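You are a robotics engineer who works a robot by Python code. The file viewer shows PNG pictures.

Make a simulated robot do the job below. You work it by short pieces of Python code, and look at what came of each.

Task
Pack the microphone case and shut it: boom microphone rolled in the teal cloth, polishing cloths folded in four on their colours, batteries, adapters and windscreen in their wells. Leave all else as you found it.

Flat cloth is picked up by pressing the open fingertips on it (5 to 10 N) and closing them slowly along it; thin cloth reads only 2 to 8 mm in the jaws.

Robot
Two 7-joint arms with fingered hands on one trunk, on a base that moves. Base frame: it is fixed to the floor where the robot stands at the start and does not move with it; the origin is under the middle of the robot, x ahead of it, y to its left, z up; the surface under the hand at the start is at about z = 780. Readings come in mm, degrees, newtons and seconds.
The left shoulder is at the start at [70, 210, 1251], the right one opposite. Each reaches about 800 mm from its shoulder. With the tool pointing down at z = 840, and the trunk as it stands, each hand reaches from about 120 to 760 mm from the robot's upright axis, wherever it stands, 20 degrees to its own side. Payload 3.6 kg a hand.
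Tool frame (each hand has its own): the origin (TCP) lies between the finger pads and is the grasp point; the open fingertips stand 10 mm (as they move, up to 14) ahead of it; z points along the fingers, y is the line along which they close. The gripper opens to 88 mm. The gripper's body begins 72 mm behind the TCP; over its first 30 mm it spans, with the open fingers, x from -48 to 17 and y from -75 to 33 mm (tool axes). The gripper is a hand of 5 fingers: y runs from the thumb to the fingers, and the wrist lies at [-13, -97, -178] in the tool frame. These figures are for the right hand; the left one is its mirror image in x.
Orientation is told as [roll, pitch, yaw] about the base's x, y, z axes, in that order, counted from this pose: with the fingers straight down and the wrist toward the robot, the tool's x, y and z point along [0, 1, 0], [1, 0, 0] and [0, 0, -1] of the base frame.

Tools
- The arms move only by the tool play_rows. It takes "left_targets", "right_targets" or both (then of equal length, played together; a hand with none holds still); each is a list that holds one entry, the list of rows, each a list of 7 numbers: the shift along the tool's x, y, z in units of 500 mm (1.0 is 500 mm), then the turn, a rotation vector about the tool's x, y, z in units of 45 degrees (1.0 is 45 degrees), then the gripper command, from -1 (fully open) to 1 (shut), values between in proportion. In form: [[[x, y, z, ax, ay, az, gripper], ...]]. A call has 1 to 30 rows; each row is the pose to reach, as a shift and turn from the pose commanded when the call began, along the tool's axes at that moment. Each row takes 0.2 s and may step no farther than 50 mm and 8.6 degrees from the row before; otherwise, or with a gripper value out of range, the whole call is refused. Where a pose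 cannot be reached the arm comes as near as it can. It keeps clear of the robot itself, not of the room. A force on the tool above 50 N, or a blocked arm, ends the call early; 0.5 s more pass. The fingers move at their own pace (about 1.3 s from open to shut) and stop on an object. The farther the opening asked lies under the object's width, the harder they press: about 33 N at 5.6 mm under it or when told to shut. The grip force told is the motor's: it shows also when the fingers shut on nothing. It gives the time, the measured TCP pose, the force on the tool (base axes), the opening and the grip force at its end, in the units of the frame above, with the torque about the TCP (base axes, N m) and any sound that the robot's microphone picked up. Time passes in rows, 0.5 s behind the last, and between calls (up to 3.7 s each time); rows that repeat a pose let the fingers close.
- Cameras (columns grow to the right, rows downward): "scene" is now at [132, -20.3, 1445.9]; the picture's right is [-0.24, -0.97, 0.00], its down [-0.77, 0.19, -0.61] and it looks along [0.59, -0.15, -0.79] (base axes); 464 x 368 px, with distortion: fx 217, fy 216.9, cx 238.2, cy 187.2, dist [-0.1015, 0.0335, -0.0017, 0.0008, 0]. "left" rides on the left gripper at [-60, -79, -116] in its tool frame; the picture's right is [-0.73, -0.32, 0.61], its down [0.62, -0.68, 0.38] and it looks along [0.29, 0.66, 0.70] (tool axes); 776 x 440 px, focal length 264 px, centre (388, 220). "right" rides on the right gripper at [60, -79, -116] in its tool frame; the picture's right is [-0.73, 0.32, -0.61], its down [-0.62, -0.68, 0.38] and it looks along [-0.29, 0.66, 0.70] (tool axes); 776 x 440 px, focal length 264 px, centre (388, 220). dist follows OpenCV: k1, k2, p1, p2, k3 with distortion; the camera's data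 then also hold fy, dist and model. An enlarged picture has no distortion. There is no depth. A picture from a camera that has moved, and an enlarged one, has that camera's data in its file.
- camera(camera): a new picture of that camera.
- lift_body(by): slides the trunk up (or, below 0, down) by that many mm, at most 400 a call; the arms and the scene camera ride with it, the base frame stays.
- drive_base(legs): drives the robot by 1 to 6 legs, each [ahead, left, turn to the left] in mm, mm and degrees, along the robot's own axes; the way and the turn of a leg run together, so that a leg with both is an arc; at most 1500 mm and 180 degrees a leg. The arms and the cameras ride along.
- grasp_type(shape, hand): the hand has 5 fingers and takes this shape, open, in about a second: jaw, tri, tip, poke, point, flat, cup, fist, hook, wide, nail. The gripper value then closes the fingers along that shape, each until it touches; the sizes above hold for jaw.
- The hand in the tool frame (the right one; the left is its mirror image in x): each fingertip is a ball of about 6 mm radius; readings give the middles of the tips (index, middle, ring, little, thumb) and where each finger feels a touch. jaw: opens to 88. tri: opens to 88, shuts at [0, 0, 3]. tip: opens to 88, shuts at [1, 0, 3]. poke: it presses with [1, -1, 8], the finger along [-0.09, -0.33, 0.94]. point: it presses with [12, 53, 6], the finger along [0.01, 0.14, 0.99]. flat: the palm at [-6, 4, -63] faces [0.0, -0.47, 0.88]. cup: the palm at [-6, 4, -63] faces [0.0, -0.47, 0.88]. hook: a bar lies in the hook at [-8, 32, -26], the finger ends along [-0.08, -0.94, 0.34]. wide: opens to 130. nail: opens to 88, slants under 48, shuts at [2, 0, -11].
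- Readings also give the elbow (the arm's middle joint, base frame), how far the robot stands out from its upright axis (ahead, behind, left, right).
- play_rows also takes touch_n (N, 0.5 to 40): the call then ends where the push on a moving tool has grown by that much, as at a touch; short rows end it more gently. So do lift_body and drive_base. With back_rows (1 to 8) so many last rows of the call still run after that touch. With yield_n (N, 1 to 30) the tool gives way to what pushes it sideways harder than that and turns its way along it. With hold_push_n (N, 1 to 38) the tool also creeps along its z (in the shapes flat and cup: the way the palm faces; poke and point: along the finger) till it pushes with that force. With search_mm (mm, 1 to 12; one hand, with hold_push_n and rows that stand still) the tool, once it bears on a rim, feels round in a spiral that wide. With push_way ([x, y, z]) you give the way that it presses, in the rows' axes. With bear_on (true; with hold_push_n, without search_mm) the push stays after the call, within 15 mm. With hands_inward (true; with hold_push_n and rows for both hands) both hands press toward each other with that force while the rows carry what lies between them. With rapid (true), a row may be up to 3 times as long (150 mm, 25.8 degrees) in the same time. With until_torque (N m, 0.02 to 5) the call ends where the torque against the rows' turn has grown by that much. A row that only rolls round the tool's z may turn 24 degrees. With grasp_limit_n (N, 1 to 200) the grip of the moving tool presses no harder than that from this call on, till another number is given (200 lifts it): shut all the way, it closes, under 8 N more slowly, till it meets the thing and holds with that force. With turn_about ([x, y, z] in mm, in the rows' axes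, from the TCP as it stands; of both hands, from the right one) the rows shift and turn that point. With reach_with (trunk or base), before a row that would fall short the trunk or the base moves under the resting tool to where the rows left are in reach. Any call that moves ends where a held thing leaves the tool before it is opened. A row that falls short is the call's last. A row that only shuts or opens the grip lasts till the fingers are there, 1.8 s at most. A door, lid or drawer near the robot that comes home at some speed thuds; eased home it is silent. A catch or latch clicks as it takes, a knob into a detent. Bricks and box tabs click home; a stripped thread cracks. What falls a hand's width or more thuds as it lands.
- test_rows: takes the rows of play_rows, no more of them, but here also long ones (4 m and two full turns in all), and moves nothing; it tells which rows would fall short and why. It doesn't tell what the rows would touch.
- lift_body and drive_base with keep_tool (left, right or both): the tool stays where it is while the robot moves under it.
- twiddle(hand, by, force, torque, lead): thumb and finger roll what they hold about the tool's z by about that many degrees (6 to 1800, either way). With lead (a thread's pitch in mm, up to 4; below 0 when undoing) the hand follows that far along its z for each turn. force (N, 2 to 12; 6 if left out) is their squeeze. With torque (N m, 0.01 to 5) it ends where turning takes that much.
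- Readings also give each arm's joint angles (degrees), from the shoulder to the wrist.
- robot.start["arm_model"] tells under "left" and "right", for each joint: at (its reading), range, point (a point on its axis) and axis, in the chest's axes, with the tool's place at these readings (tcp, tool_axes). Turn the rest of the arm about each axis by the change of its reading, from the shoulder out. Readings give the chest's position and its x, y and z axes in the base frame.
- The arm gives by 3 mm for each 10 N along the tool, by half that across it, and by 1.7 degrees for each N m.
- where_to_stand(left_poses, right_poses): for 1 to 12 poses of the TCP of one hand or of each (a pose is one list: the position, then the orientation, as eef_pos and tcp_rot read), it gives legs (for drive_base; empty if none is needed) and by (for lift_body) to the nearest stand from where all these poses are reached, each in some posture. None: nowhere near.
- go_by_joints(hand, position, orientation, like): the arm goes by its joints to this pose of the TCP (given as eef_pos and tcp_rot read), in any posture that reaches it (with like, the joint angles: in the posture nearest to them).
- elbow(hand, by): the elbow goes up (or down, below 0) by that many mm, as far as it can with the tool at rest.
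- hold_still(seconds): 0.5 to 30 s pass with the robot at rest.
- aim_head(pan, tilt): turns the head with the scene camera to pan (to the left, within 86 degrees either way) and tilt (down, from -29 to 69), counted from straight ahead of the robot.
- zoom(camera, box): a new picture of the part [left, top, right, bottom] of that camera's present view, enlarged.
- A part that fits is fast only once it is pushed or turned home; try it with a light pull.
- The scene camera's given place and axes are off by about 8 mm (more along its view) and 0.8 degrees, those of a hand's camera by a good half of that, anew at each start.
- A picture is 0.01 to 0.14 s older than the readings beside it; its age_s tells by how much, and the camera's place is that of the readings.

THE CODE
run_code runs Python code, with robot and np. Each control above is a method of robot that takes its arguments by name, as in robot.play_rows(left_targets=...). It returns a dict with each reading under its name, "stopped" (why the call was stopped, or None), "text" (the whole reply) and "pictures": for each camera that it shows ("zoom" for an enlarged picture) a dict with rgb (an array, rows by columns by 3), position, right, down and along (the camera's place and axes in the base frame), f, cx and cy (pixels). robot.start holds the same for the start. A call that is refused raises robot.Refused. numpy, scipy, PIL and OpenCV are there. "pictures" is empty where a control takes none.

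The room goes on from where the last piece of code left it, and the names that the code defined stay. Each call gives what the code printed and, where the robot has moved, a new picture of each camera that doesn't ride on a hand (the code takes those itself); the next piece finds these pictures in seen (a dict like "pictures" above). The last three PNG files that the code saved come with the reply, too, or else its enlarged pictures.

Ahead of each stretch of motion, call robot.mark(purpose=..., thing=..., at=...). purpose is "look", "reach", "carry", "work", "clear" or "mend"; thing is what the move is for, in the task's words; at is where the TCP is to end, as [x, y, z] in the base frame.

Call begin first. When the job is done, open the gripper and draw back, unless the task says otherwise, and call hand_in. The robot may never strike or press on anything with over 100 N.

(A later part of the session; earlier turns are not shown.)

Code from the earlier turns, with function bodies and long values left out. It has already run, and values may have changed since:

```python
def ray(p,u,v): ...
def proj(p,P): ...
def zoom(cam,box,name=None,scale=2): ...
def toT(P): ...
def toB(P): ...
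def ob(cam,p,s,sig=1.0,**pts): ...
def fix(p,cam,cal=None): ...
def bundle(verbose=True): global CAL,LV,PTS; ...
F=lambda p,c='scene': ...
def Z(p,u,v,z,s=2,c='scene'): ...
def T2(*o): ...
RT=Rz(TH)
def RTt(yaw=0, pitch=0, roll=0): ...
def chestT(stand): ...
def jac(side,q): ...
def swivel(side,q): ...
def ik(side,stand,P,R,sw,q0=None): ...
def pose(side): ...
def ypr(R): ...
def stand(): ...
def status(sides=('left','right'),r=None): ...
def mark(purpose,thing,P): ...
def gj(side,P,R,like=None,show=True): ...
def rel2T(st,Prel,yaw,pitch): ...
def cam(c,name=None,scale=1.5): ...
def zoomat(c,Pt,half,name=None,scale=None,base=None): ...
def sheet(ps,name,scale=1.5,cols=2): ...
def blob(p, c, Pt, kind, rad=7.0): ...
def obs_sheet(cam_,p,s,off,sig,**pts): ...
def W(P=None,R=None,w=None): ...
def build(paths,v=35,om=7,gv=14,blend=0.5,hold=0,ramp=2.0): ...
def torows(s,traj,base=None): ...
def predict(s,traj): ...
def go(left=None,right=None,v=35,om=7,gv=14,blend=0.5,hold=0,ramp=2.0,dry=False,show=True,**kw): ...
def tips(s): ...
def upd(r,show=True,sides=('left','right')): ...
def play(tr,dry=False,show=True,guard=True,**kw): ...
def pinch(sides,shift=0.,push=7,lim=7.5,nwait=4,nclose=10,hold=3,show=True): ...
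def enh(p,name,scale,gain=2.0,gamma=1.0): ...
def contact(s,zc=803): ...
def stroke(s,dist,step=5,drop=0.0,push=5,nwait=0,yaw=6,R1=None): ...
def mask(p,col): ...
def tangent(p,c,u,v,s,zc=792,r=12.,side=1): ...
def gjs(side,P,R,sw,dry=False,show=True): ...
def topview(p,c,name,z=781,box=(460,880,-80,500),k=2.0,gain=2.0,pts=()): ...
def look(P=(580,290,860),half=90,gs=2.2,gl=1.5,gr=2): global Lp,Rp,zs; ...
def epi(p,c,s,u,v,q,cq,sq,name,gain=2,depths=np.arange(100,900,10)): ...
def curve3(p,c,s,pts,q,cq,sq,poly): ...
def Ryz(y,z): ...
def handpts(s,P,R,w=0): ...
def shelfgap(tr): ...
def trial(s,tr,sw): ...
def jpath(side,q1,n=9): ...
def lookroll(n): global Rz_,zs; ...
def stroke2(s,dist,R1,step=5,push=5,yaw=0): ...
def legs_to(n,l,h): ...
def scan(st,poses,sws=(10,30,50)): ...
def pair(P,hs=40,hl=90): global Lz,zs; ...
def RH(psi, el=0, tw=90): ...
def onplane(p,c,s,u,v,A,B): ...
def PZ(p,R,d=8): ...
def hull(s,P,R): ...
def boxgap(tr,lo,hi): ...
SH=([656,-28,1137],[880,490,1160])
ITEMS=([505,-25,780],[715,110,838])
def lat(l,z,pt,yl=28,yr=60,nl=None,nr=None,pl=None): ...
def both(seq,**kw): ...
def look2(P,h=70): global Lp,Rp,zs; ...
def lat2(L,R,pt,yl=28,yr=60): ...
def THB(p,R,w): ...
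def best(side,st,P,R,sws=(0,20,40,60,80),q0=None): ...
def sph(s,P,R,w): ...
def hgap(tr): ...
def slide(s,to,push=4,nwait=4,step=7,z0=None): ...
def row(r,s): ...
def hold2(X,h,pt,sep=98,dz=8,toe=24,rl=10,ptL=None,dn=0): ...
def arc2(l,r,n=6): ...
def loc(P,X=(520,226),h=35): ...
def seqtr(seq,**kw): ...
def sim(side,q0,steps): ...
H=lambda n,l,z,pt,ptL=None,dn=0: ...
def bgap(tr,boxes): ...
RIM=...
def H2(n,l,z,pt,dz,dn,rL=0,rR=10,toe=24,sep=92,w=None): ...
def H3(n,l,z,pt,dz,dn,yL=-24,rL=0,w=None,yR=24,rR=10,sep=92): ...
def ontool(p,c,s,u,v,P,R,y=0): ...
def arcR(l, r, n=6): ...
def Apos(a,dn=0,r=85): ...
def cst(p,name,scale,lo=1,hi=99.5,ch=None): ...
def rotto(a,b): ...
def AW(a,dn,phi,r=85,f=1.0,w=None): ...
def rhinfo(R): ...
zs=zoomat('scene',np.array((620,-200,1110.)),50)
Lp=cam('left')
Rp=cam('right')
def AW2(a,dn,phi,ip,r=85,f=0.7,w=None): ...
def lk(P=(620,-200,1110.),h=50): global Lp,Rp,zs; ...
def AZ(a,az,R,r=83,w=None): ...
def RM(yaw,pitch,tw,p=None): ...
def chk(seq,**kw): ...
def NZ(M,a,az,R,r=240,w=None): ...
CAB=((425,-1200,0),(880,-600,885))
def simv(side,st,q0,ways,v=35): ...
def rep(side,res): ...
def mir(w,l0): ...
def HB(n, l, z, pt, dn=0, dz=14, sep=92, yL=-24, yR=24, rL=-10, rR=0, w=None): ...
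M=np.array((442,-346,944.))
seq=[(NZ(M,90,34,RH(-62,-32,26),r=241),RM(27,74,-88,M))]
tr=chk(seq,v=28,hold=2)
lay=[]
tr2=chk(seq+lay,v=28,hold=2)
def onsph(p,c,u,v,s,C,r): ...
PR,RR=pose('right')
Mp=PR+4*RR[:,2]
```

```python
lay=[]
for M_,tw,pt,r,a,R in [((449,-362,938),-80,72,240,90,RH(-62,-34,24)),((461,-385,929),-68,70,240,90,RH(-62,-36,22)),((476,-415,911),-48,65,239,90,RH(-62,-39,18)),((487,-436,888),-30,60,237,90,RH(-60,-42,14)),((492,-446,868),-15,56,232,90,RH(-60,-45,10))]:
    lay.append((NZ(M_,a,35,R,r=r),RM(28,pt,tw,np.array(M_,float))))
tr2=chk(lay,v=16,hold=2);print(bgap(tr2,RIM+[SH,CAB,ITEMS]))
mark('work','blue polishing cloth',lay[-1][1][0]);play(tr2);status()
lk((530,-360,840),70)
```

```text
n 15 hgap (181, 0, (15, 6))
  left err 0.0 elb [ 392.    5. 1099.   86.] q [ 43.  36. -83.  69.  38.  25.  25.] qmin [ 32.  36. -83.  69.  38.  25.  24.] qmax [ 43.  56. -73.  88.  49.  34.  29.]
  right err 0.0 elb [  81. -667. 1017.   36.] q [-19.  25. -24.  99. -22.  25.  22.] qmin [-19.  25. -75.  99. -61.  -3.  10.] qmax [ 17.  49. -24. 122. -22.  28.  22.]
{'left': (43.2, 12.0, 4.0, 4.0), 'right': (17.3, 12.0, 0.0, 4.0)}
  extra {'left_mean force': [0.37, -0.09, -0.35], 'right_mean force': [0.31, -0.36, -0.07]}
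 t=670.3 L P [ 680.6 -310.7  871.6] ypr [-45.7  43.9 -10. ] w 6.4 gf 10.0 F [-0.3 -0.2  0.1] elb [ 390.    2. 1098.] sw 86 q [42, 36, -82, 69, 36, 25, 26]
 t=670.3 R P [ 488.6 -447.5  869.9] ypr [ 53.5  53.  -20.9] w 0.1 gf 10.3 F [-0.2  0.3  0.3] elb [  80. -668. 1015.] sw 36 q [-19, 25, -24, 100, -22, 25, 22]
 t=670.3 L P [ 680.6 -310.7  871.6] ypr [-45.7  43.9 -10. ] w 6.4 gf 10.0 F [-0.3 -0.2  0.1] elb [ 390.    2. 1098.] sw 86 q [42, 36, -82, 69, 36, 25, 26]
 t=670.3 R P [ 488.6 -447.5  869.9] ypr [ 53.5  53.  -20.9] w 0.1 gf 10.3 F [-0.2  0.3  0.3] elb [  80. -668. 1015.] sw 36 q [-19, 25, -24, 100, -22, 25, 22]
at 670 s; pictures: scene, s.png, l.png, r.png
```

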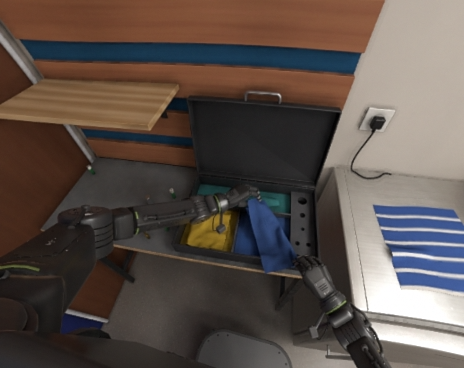

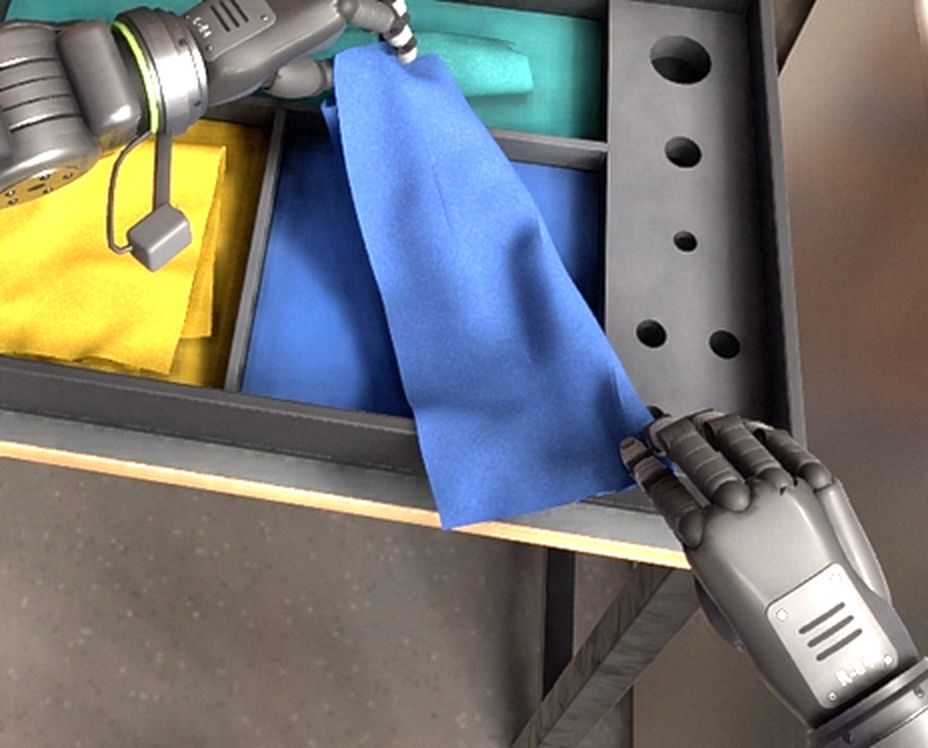

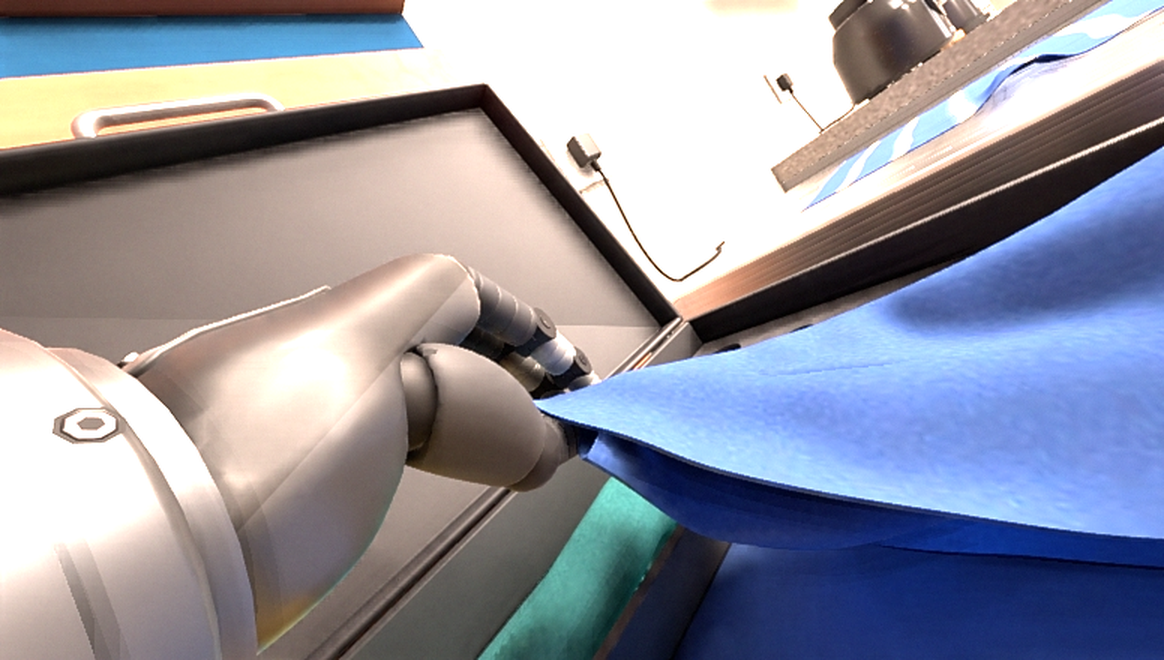

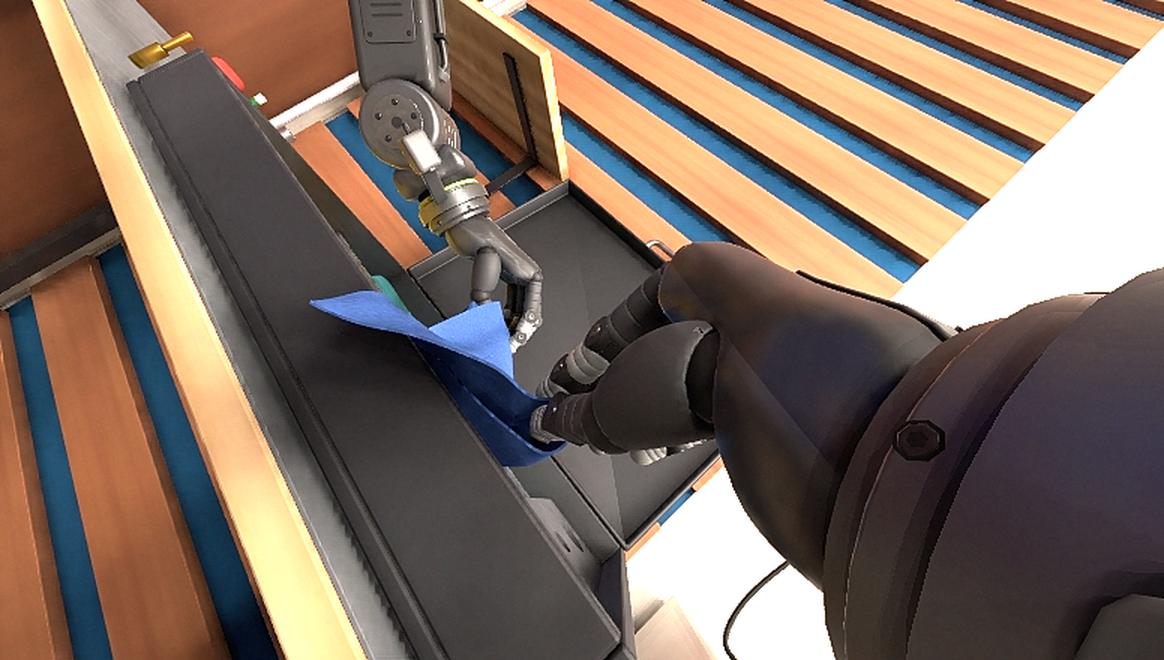

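```python
rz=zoom('right',[190,170,430,330]);enh(rz,'r.png',1.5,3.0,0.8)
lz=zoom('left',[476,270,776,440]);enh(lz,'l.png',1.5,2.5,0.8)
print(T2((zs,'scene',2,443,529),(Rp,'right',1.5,309,302)))
```

```text
(array([ 455.1, -361.7,  820.6]), [0.3, 0.3])
at 670 s; pictures: r.png, l.png
```

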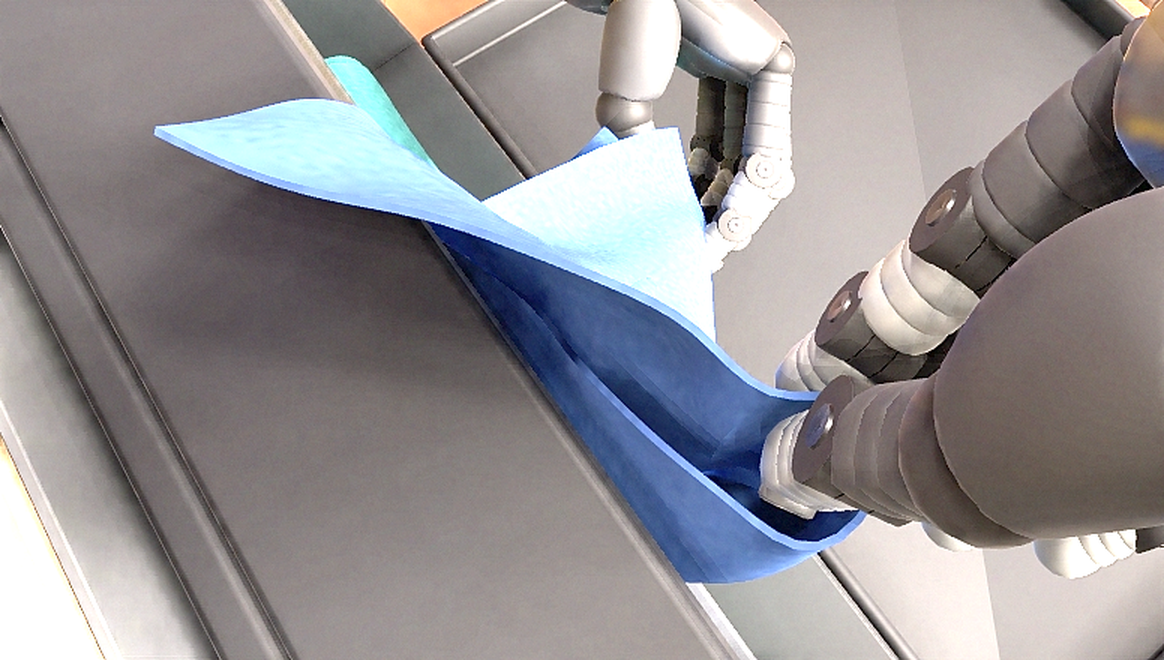

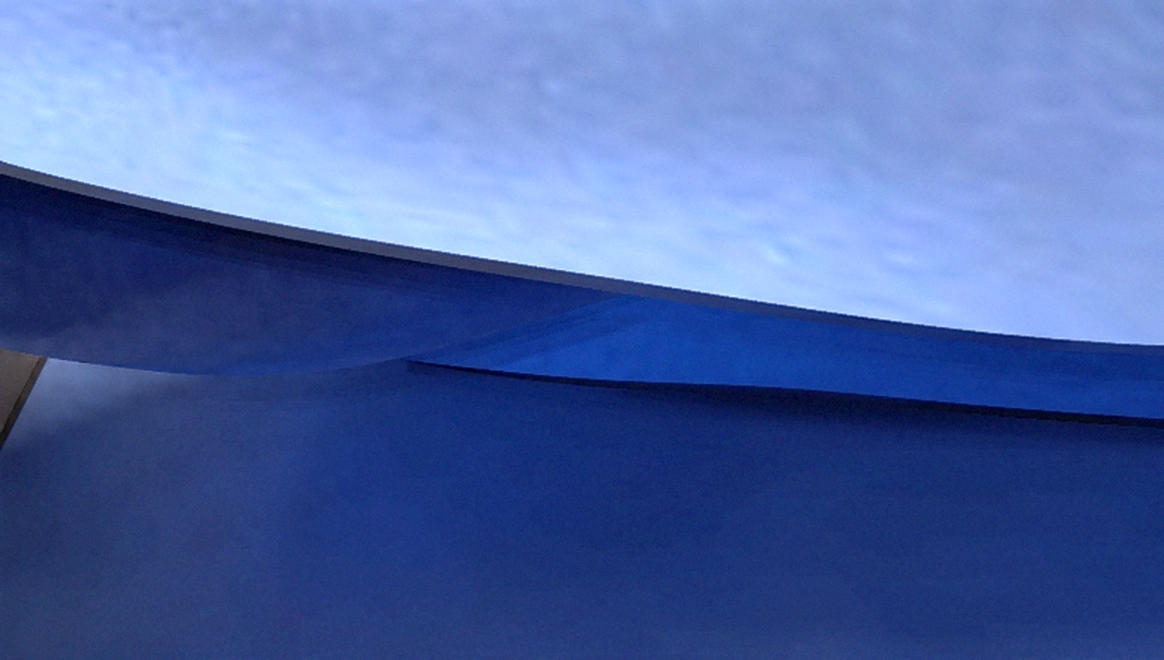

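```python
up=[]
for M_,yw,tw,pt,r,az,R in [((484,-425,915),27,-42,62,238,33,RH(-60,-41,14)),((462,-392,968),24,-72,70,240,28,RH(-62,-36,20)),((430,-358,968),20,-86,74,241,23,RH(-64,-33,22)),((422,-350,946),20,-88,74,241,22,RH(-64,-33,22))]:
    up.append((NZ(M_,89,az,R,r=r),RM(yw,pt,tw,np.array(M_,float))))
tr=chk(up,v=25,hold=2);print(bgap(tr,RIM+[SH,CAB,ITEMS]))
mark('mend','blue polishing cloth',up[-1][1][0]);play(tr);status()
lk((520,-320,880),75)
```

```text
n 16 hgap (154, 13, (15, 2))
  left err 0.0 elb [ 343.   73. 1118.   88.] q [ 34.  51. -73.  87.  44.  31.  28.] qmin [ 34.  36. -82.  70.  37.  22.  26.] qmax [ 42.  51. -72.  90.  46.  31.  28.]
  right err 0.0 elb [ 208. -771. 1079.   60.] q [ 16.  49. -81. 127. -56. -17.   4.] qmin [-19.  26. -81. 100. -56. -17.   4.] qmax [ 18.  52. -25. 130. -23.  25.  22.]
{'left': (47.1, 0.0, 4.0, 4.0), 'right': (20.5, 0.0, 0.0, 4.0)}
  extra {'left_mean force': [-0.73, -0.16, -0.32], 'right_mean force': [0.11, 0.04, -0.79]}
 t=673.7 L P [ 642.9 -257.7  944.9] ypr [-27.6  51.4 -29.9] w 6.4 gf 10.1 F [-0.4  0.2  0.4] elb [ 343.   73. 1118.] sw 89 q [35, 51, -75, 87, 46, 32, 27]
 t=673.7 R P [ 418.5 -350.2  949.1] ypr [109.2   1.7 -74.2] w 0.1 gf 9.7 F [ 0.5  0.2 -0.2] elb [ 198. -769. 1074.] sw 57 q [14, 48, -78, 127, -55, -16, 1]
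 t=673.7 L P [ 642.9 -257.7  944.9] ypr [-27.6  51.4 -29.9] w 6.4 gf 10.1 F [-0.4  0.2  0.4] elb [ 343.   73. 1118.] sw 89 q [35, 51, -75, 87, 46, 32, 27]
 t=673.7 R P [ 418.5 -350.2  949.1] ypr [109.2   1.7 -74.2] w 0.1 gf 9.7 F [ 0.5  0.2 -0.2] elb [ 198. -769. 1074.] sw 57 q [14, 48, -78, 127, -55, -16, 1]
at 674 s; pictures: scene, s.png, l.png, r.png
```

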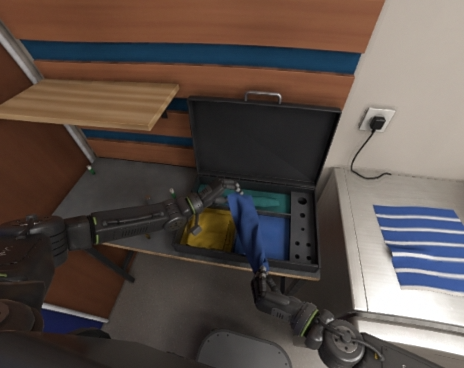

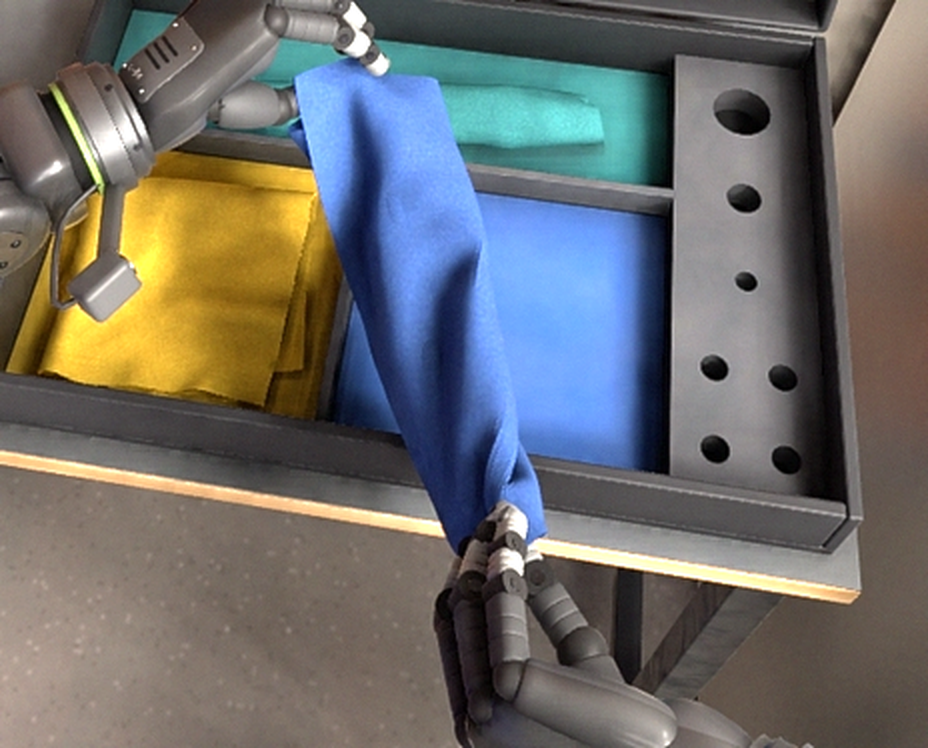

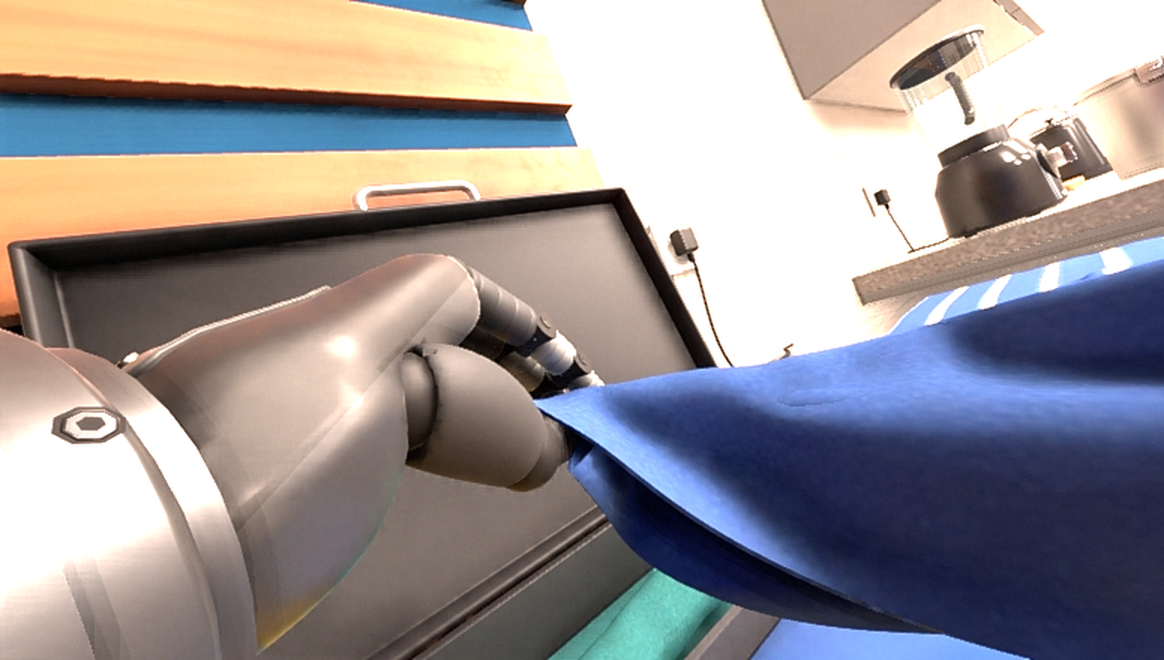

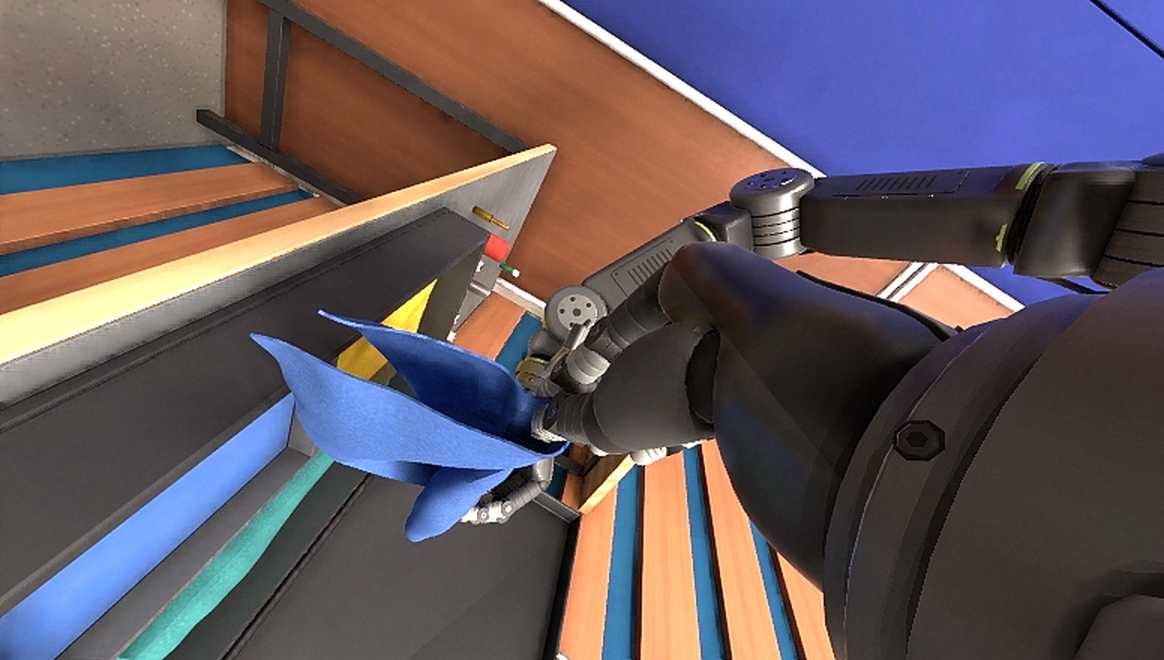

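```python
lay=[]
for M_,tw,pt,r,R in [((423,-364,936),-80,73,240,RH(-64,-34,22)),((427,-387,925),-68,71,240,RH(-64,-36,20)),((432,-416,907),-48,67,239,RH(-63,-39,17)),((438,-438,885),-30,62,238,RH(-62,-42,14)),((445,-450,864),-14,58,236,RH(-60,-45,10))]:
    lay.append((NZ(M_,90,23,R,r=r),RM(22,pt,tw,np.array(M_,float))))
tr2=chk(lay,v=16,hold=2);print(bgap(tr2,RIM+[SH,CAB,ITEMS]))
mark('work','blue polishing cloth',lay[-1][1][0]);play(tr2);status()
lk((520,-370,840),70)
```

```text
n 15 hgap (153, 0, (15, 2))
  left err 0.0 elb [ 383.  -13. 1079.   77.] q [ 38.  32. -78.  72.  41.  20.  17.] qmin [ 34.  32. -78.  72.  41.  20.  17.] qmax [ 38.  50. -74.  87.  46.  31.  26.]
  right err 0.0 elb [  18. -608. 1024.   17.] q [-32.  14. -13. 101. -32.  33.  22.] qmin [-32.  14. -75. 101. -73. -13.   5.] qmax [ 10.  48. -13. 126. -32.  34.  22.]
{'left': (40.6, 12.0, 4.0, 4.0), 'right': (41.9, 12.0, 0.0, 1.0)}
  extra {'left_mean force': [0.02, -0.02, -0.17], 'right_mean force': [0.28, 0.09, -0.12]}
 t=677.2 L P [ 660.8 -354.7  865.3] ypr [-45.7  44.  -10. ] w 6.4 gf 9.9 F [-1.1  1.   0.3] elb [ 381.  -14. 1076.] sw 77 q [38, 32, -78, 72, 39, 20, 18]
 t=677.2 R P [ 442.1 -450.9  864.1] ypr [ 47.   55.2 -20.8] w 0.1 gf 9.8 F [-0.7 -0.2 -0.2] elb [  19. -616. 1023.] sw 19 q [-32, 15, -14, 102, -28, 32, 19]
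 t=677.2 L P [ 660.8 -354.7  865.3] ypr [-45.7  44.  -10. ] w 6.4 gf 9.9 F [-1.1  1.   0.3] elb [ 381.  -14. 1076.] sw 77 q [38, 32, -78, 72, 39, 20, 18]
 t=677.2 R P [ 442.1 -450.9  864.1] ypr [ 47.   55.2 -20.8] w 0.1 gf 9.8 F [-0.7 -0.2 -0.2] elb [  19. -616. 1023.] sw 19 q [-32, 15, -14, 102, -28, 32, 19]
at 677 s; pictures: scene, s.png, l.png, r.png
```

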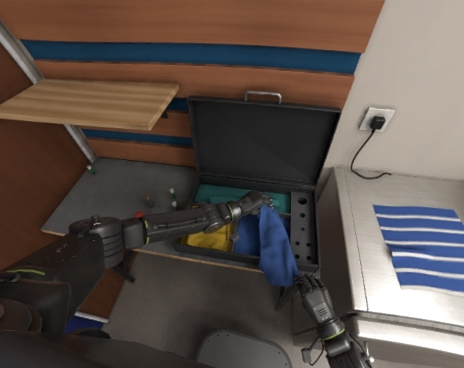

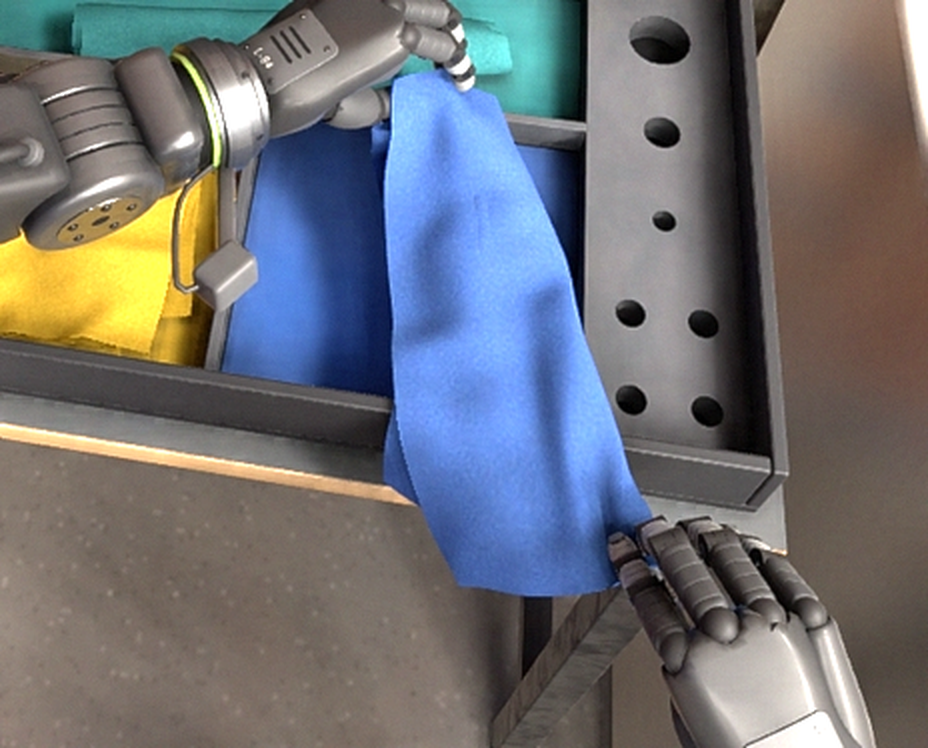

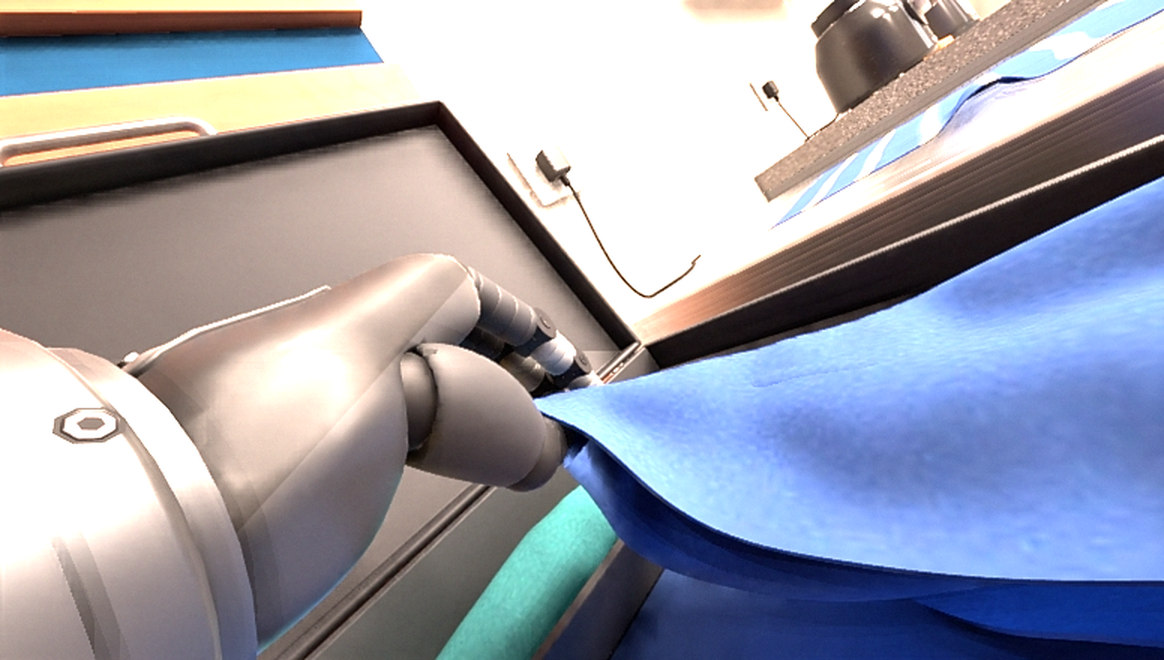

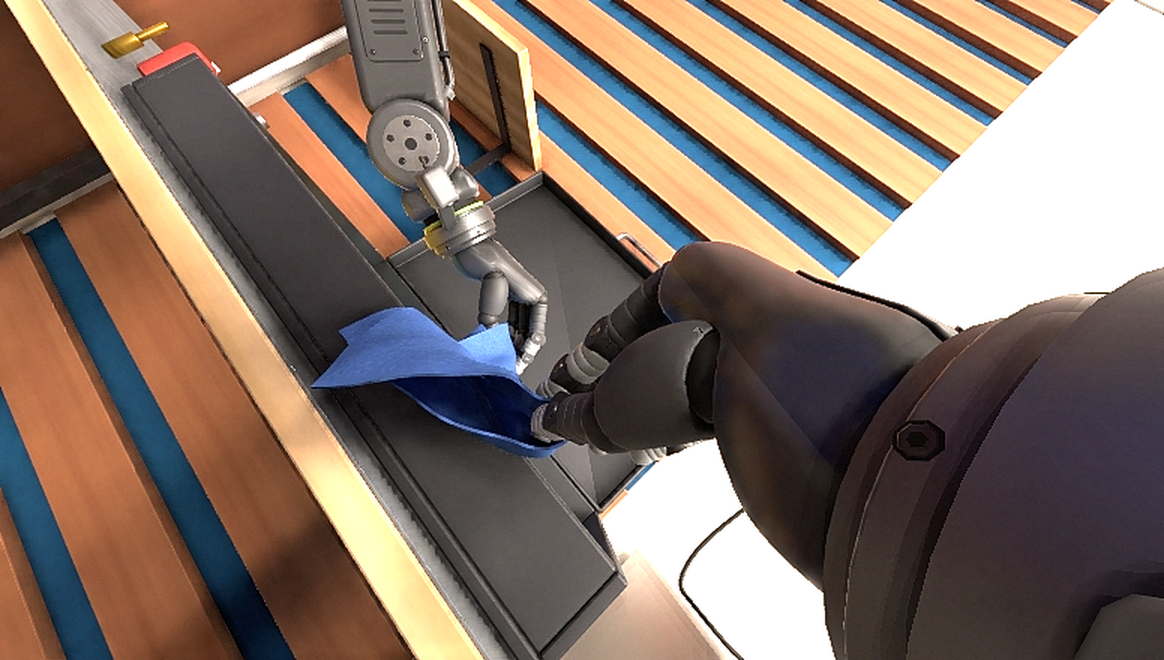

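```python
print('A',T2((zs,'scene',2,458,585),(Rp,'right',1.5,311,386)))
print('D',T2((zs,'scene',2,384,481),(Rp,'right',1.5,338,331)))
print('Dedge',curve3(zs,'scene',2,[(397,490),(412,502)],Rp,'right',1.5,[(338,331),(348,345),(370,365),(393,383),(430,412),(480,440)]))
PR,RR=pose('right');Mp=PR+4*RR[:,2];print(Mp)
rz=zoom('right',[190,180,410,330]);enh(rz,'r.png',1.5,3.0,0.8)
z2=zoomat('scene',np.array((460,-385,830.)),35);enh(z2,'s.png',2,2.0)
```

```text
A (array([ 431.2, -381.9,  795.6]), [0.4, 0.4])
D (array([ 468.9, -343. ,  805.2]), [0.7, 0.7])
Dedge [[ 466.1 -350.1  805.5    0.1]
 [ 461.4 -357.5  806.7    0.1]]
[ 445.2 -449.6  862. ]
at 677 s; pictures: r.png, s.png
```

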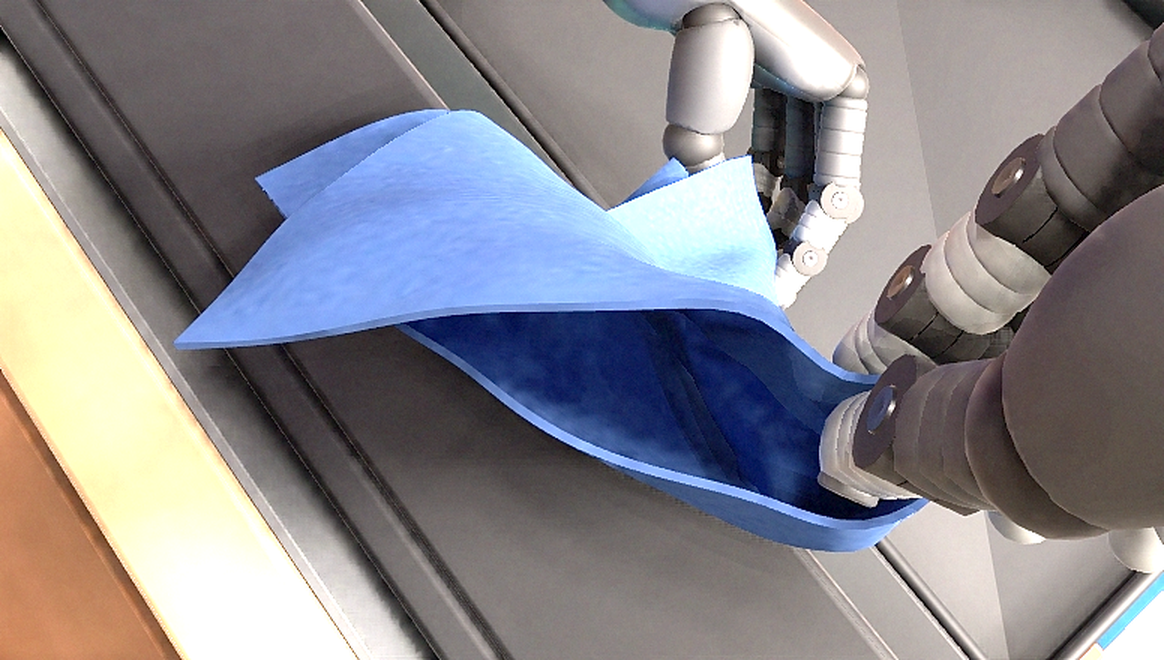

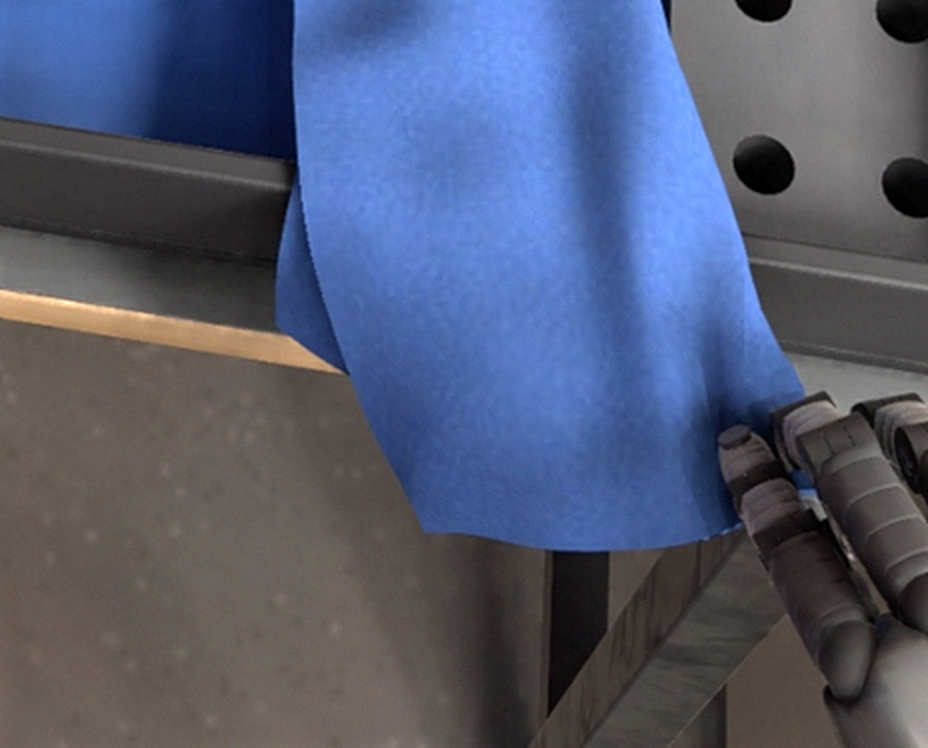

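```python
M=np.array((477,-452,864.))
seq=[(NZ(M,90,22,RH(-60,-45,10),r=239),RM(22,58,-10,M))]
tr=chk(seq,v=9,hold=2);print(bgap(tr,RIM+[SH,CAB,ITEMS]))
mark('work','blue polishing cloth',seq[-1][1][0]);play(tr);status()
def lk2(P,h,rbox=[190,180,410,330]):
    global zs,Lp,Rp,rz
    zs=zoomat('scene',np.array(P,float),h);enh(zs,'s.png',2,2.0)
    Lp=cam('left');enh(Lp,'l.png',1.5,2.0);rz=zoom('right',rbox);enh(rz,'r.png',1.5,3.0,0.8)
lk2((510,-380,835),55)
```

```text
n 9 hgap (158, 0, (15, 0))
  left err 0.0 elb [ 409.  -39. 1090.   82.] q [ 44.  27. -83.  61.  38.  24.  25.] qmin [ 38.  27. -83.  61.  38.  20.  18.] qmax [ 44.  32. -78.  71.  39.  24.  25.]
  right err 0.0 elb [  42. -611. 1013.   17.] q [-27.  14. -15.  99. -27.  29.  22.] qmin [-32.  14. -15.  99. -28.  29.  19.] qmax [-27.  15. -15. 102. -27.  31.  22.]
{'left': (38.2, 1.0, 4.0, 4.0), 'right': (17.7, 6.0, 0.0, 4.0)}
  extra {'left_mean force': [-0.21, -0.32, 0.06], 'right_mean force': [0.3, -0.38, 0.53]}
 t=679.1 L P [ 697.2 -359.7  868.6] ypr [-45.7  44.  -10.1] w 6.4 gf 10.0 F [ 0.7  0.1 -0.3] elb [ 410.  -37. 1089.] sw 81 q [44, 27, -83, 61, 38, 24, 26]
 t=679.1 R P [ 473.3 -454.1  866. ] ypr [ 40.8  56.9 -15.9] w 0.1 gf 10.5 F [0.6 0.3 0. ] elb [  41. -609. 1010.] sw 17 q [-27, 14, -15, 99, -27, 30, 21]
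 t=679.1 L P [ 697.2 -359.7  868.6] ypr [-45.7  44.  -10.1] w 6.4 gf 10.0 F [ 0.7  0.1 -0.3] elb [ 410.  -37. 1089.] sw 81 q [44, 27, -83, 61, 38, 24, 26]
 t=679.1 R P [ 473.3 -454.1  866. ] ypr [ 40.8  56.9 -15.9] w 0.1 gf 10.5 F [0.6 0.3 0. ] elb [  41. -609. 1010.] sw 17 q [-27, 14, -15, 99, -27, 30, 21]
at 679 s; pictures: scene, s.png, l.png, r.png
```

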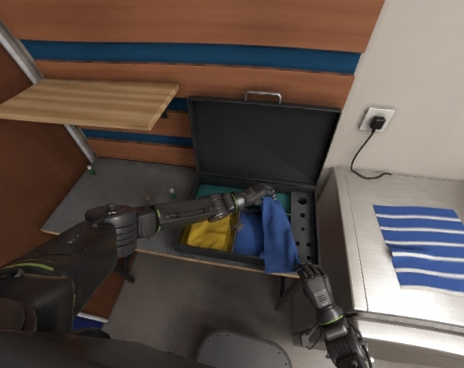

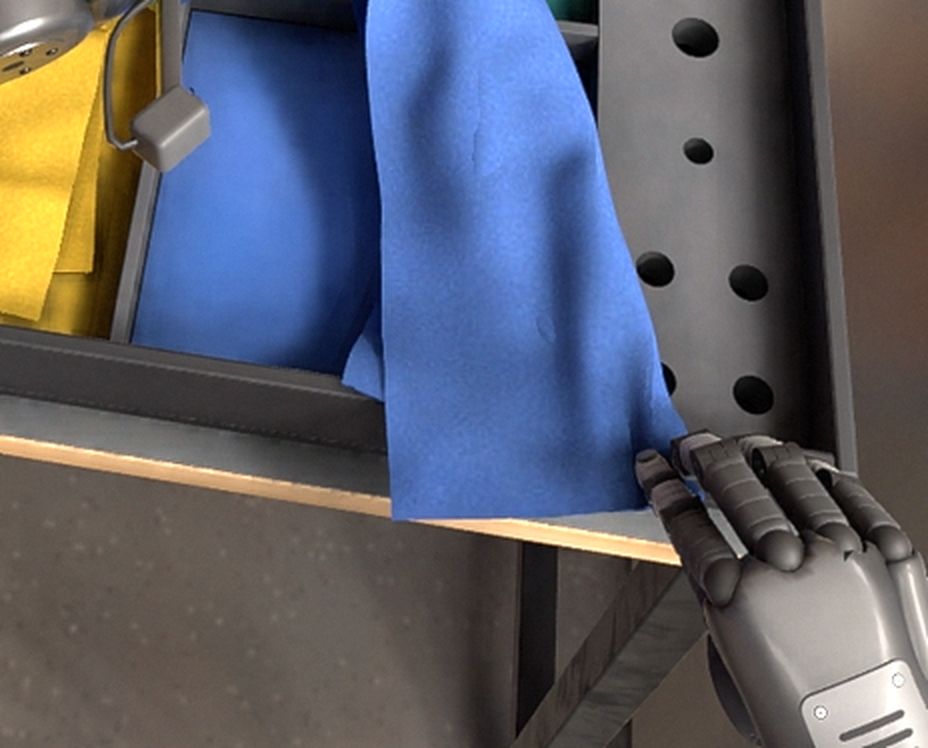

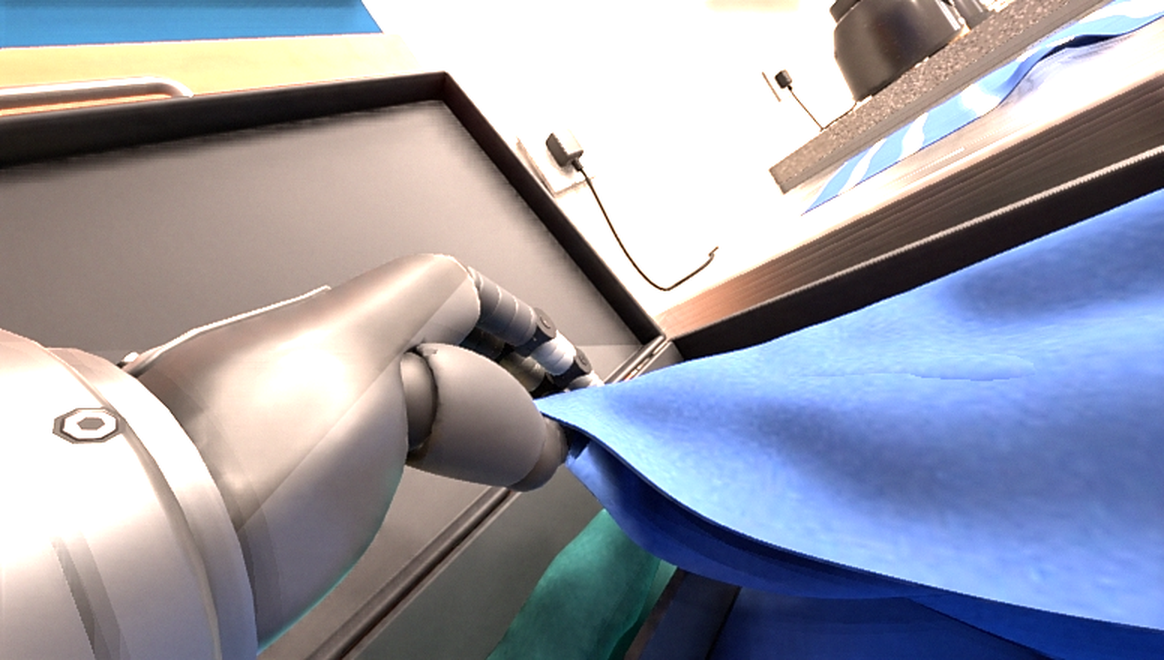

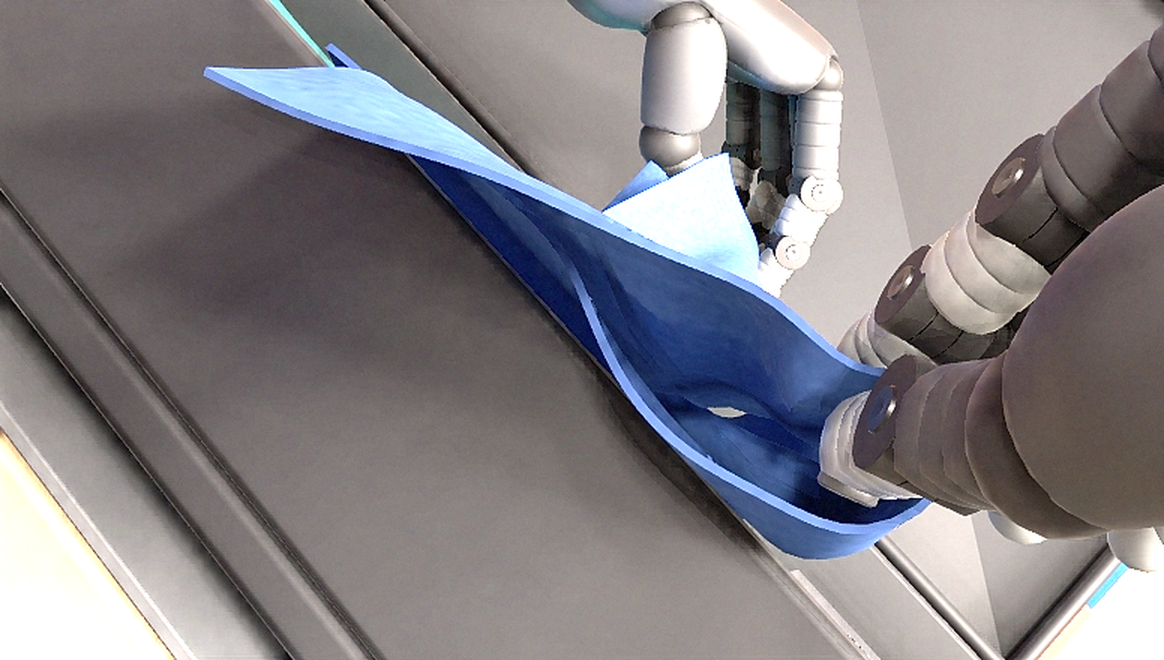

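```python
M=np.array((440,-448,860.))
seq=[(PZ((655,-350,858),RH(-60,-47,10),4),RM(22,58,-10,M+[14,-2,0])),(PZ((640,-345,850),RH(-60,-48,10),4),RM(22,58,-10,M))]
tr=chk(seq,v=12,hold=2);print(bgap(tr,RIM+[SH,CAB,ITEMS]))
mark('work','blue polishing cloth',seq[-1][1][0]);play(tr);status()
lk2((510,-380,835),55)
```

```text
n 10 hgap (158, 3, (15, 0))
  left err 0.0 elb [ 366.    1. 1073.   76.] q [ 34.  34. -75.  76.  39.  16.  15.] qmin [ 34.  28. -82.  63.  38.  16.  15.] qmax [ 44.  34. -75.  76.  39.  23.  25.]
  right err 0.0 elb [  14. -604. 1025.   13.] q [-33.  13. -14. 101. -27.  32.  19.] qmin [-33.  13. -15.  99. -27.  30.  19.] qmax [-27.  14. -14. 101. -27.  32.  21.]
{'left': (30.1, 7.0, 0.0, 15.0), 'right': (18.7, 0.0, 0.0, 4.0)}
  extra {'left_mean force': [0.03, 0.08, -0.14], 'right_mean force': [0.07, -0.3, 0.26]}
 t=681.2 L P [ 639.  -343.8  852.2] ypr [-46.8  41.6  -8.8] w 6.4 gf 9.9 F [ 0.6 -0.9 -0.7] elb [ 365.   -1. 1072.] sw 76 q [34, 34, -76, 76, 38, 17, 16]
 t=681.2 R P [ 436.4 -449.   862.6] ypr [ 40.5  56.3 -15.4] w 0.1 gf 10.2 F [-0.   0.3 -0.4] elb [  12. -607. 1024.] sw 13 q [-33, 13, -14, 101, -27, 32, 19]
 t=681.2 L P [ 639.  -343.8  852.2] ypr [-46.8  41.6  -8.8] w 6.4 gf 9.9 F [ 0.6 -0.9 -0.7] elb [ 365.   -1. 1072.] sw 76 q [34, 34, -76, 76, 38, 17, 16]
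 t=681.2 R P [ 436.4 -449.   862.6] ypr [ 40.5  56.3 -15.4] w 0.1 gf 10.2 F [-0.   0.3 -0.4] elb [  12. -607. 1024.] sw 13 q [-33, 13, -14, 101, -27, 32, 19]
at 681 s; pictures: scene, s.png, l.png, r.png
```

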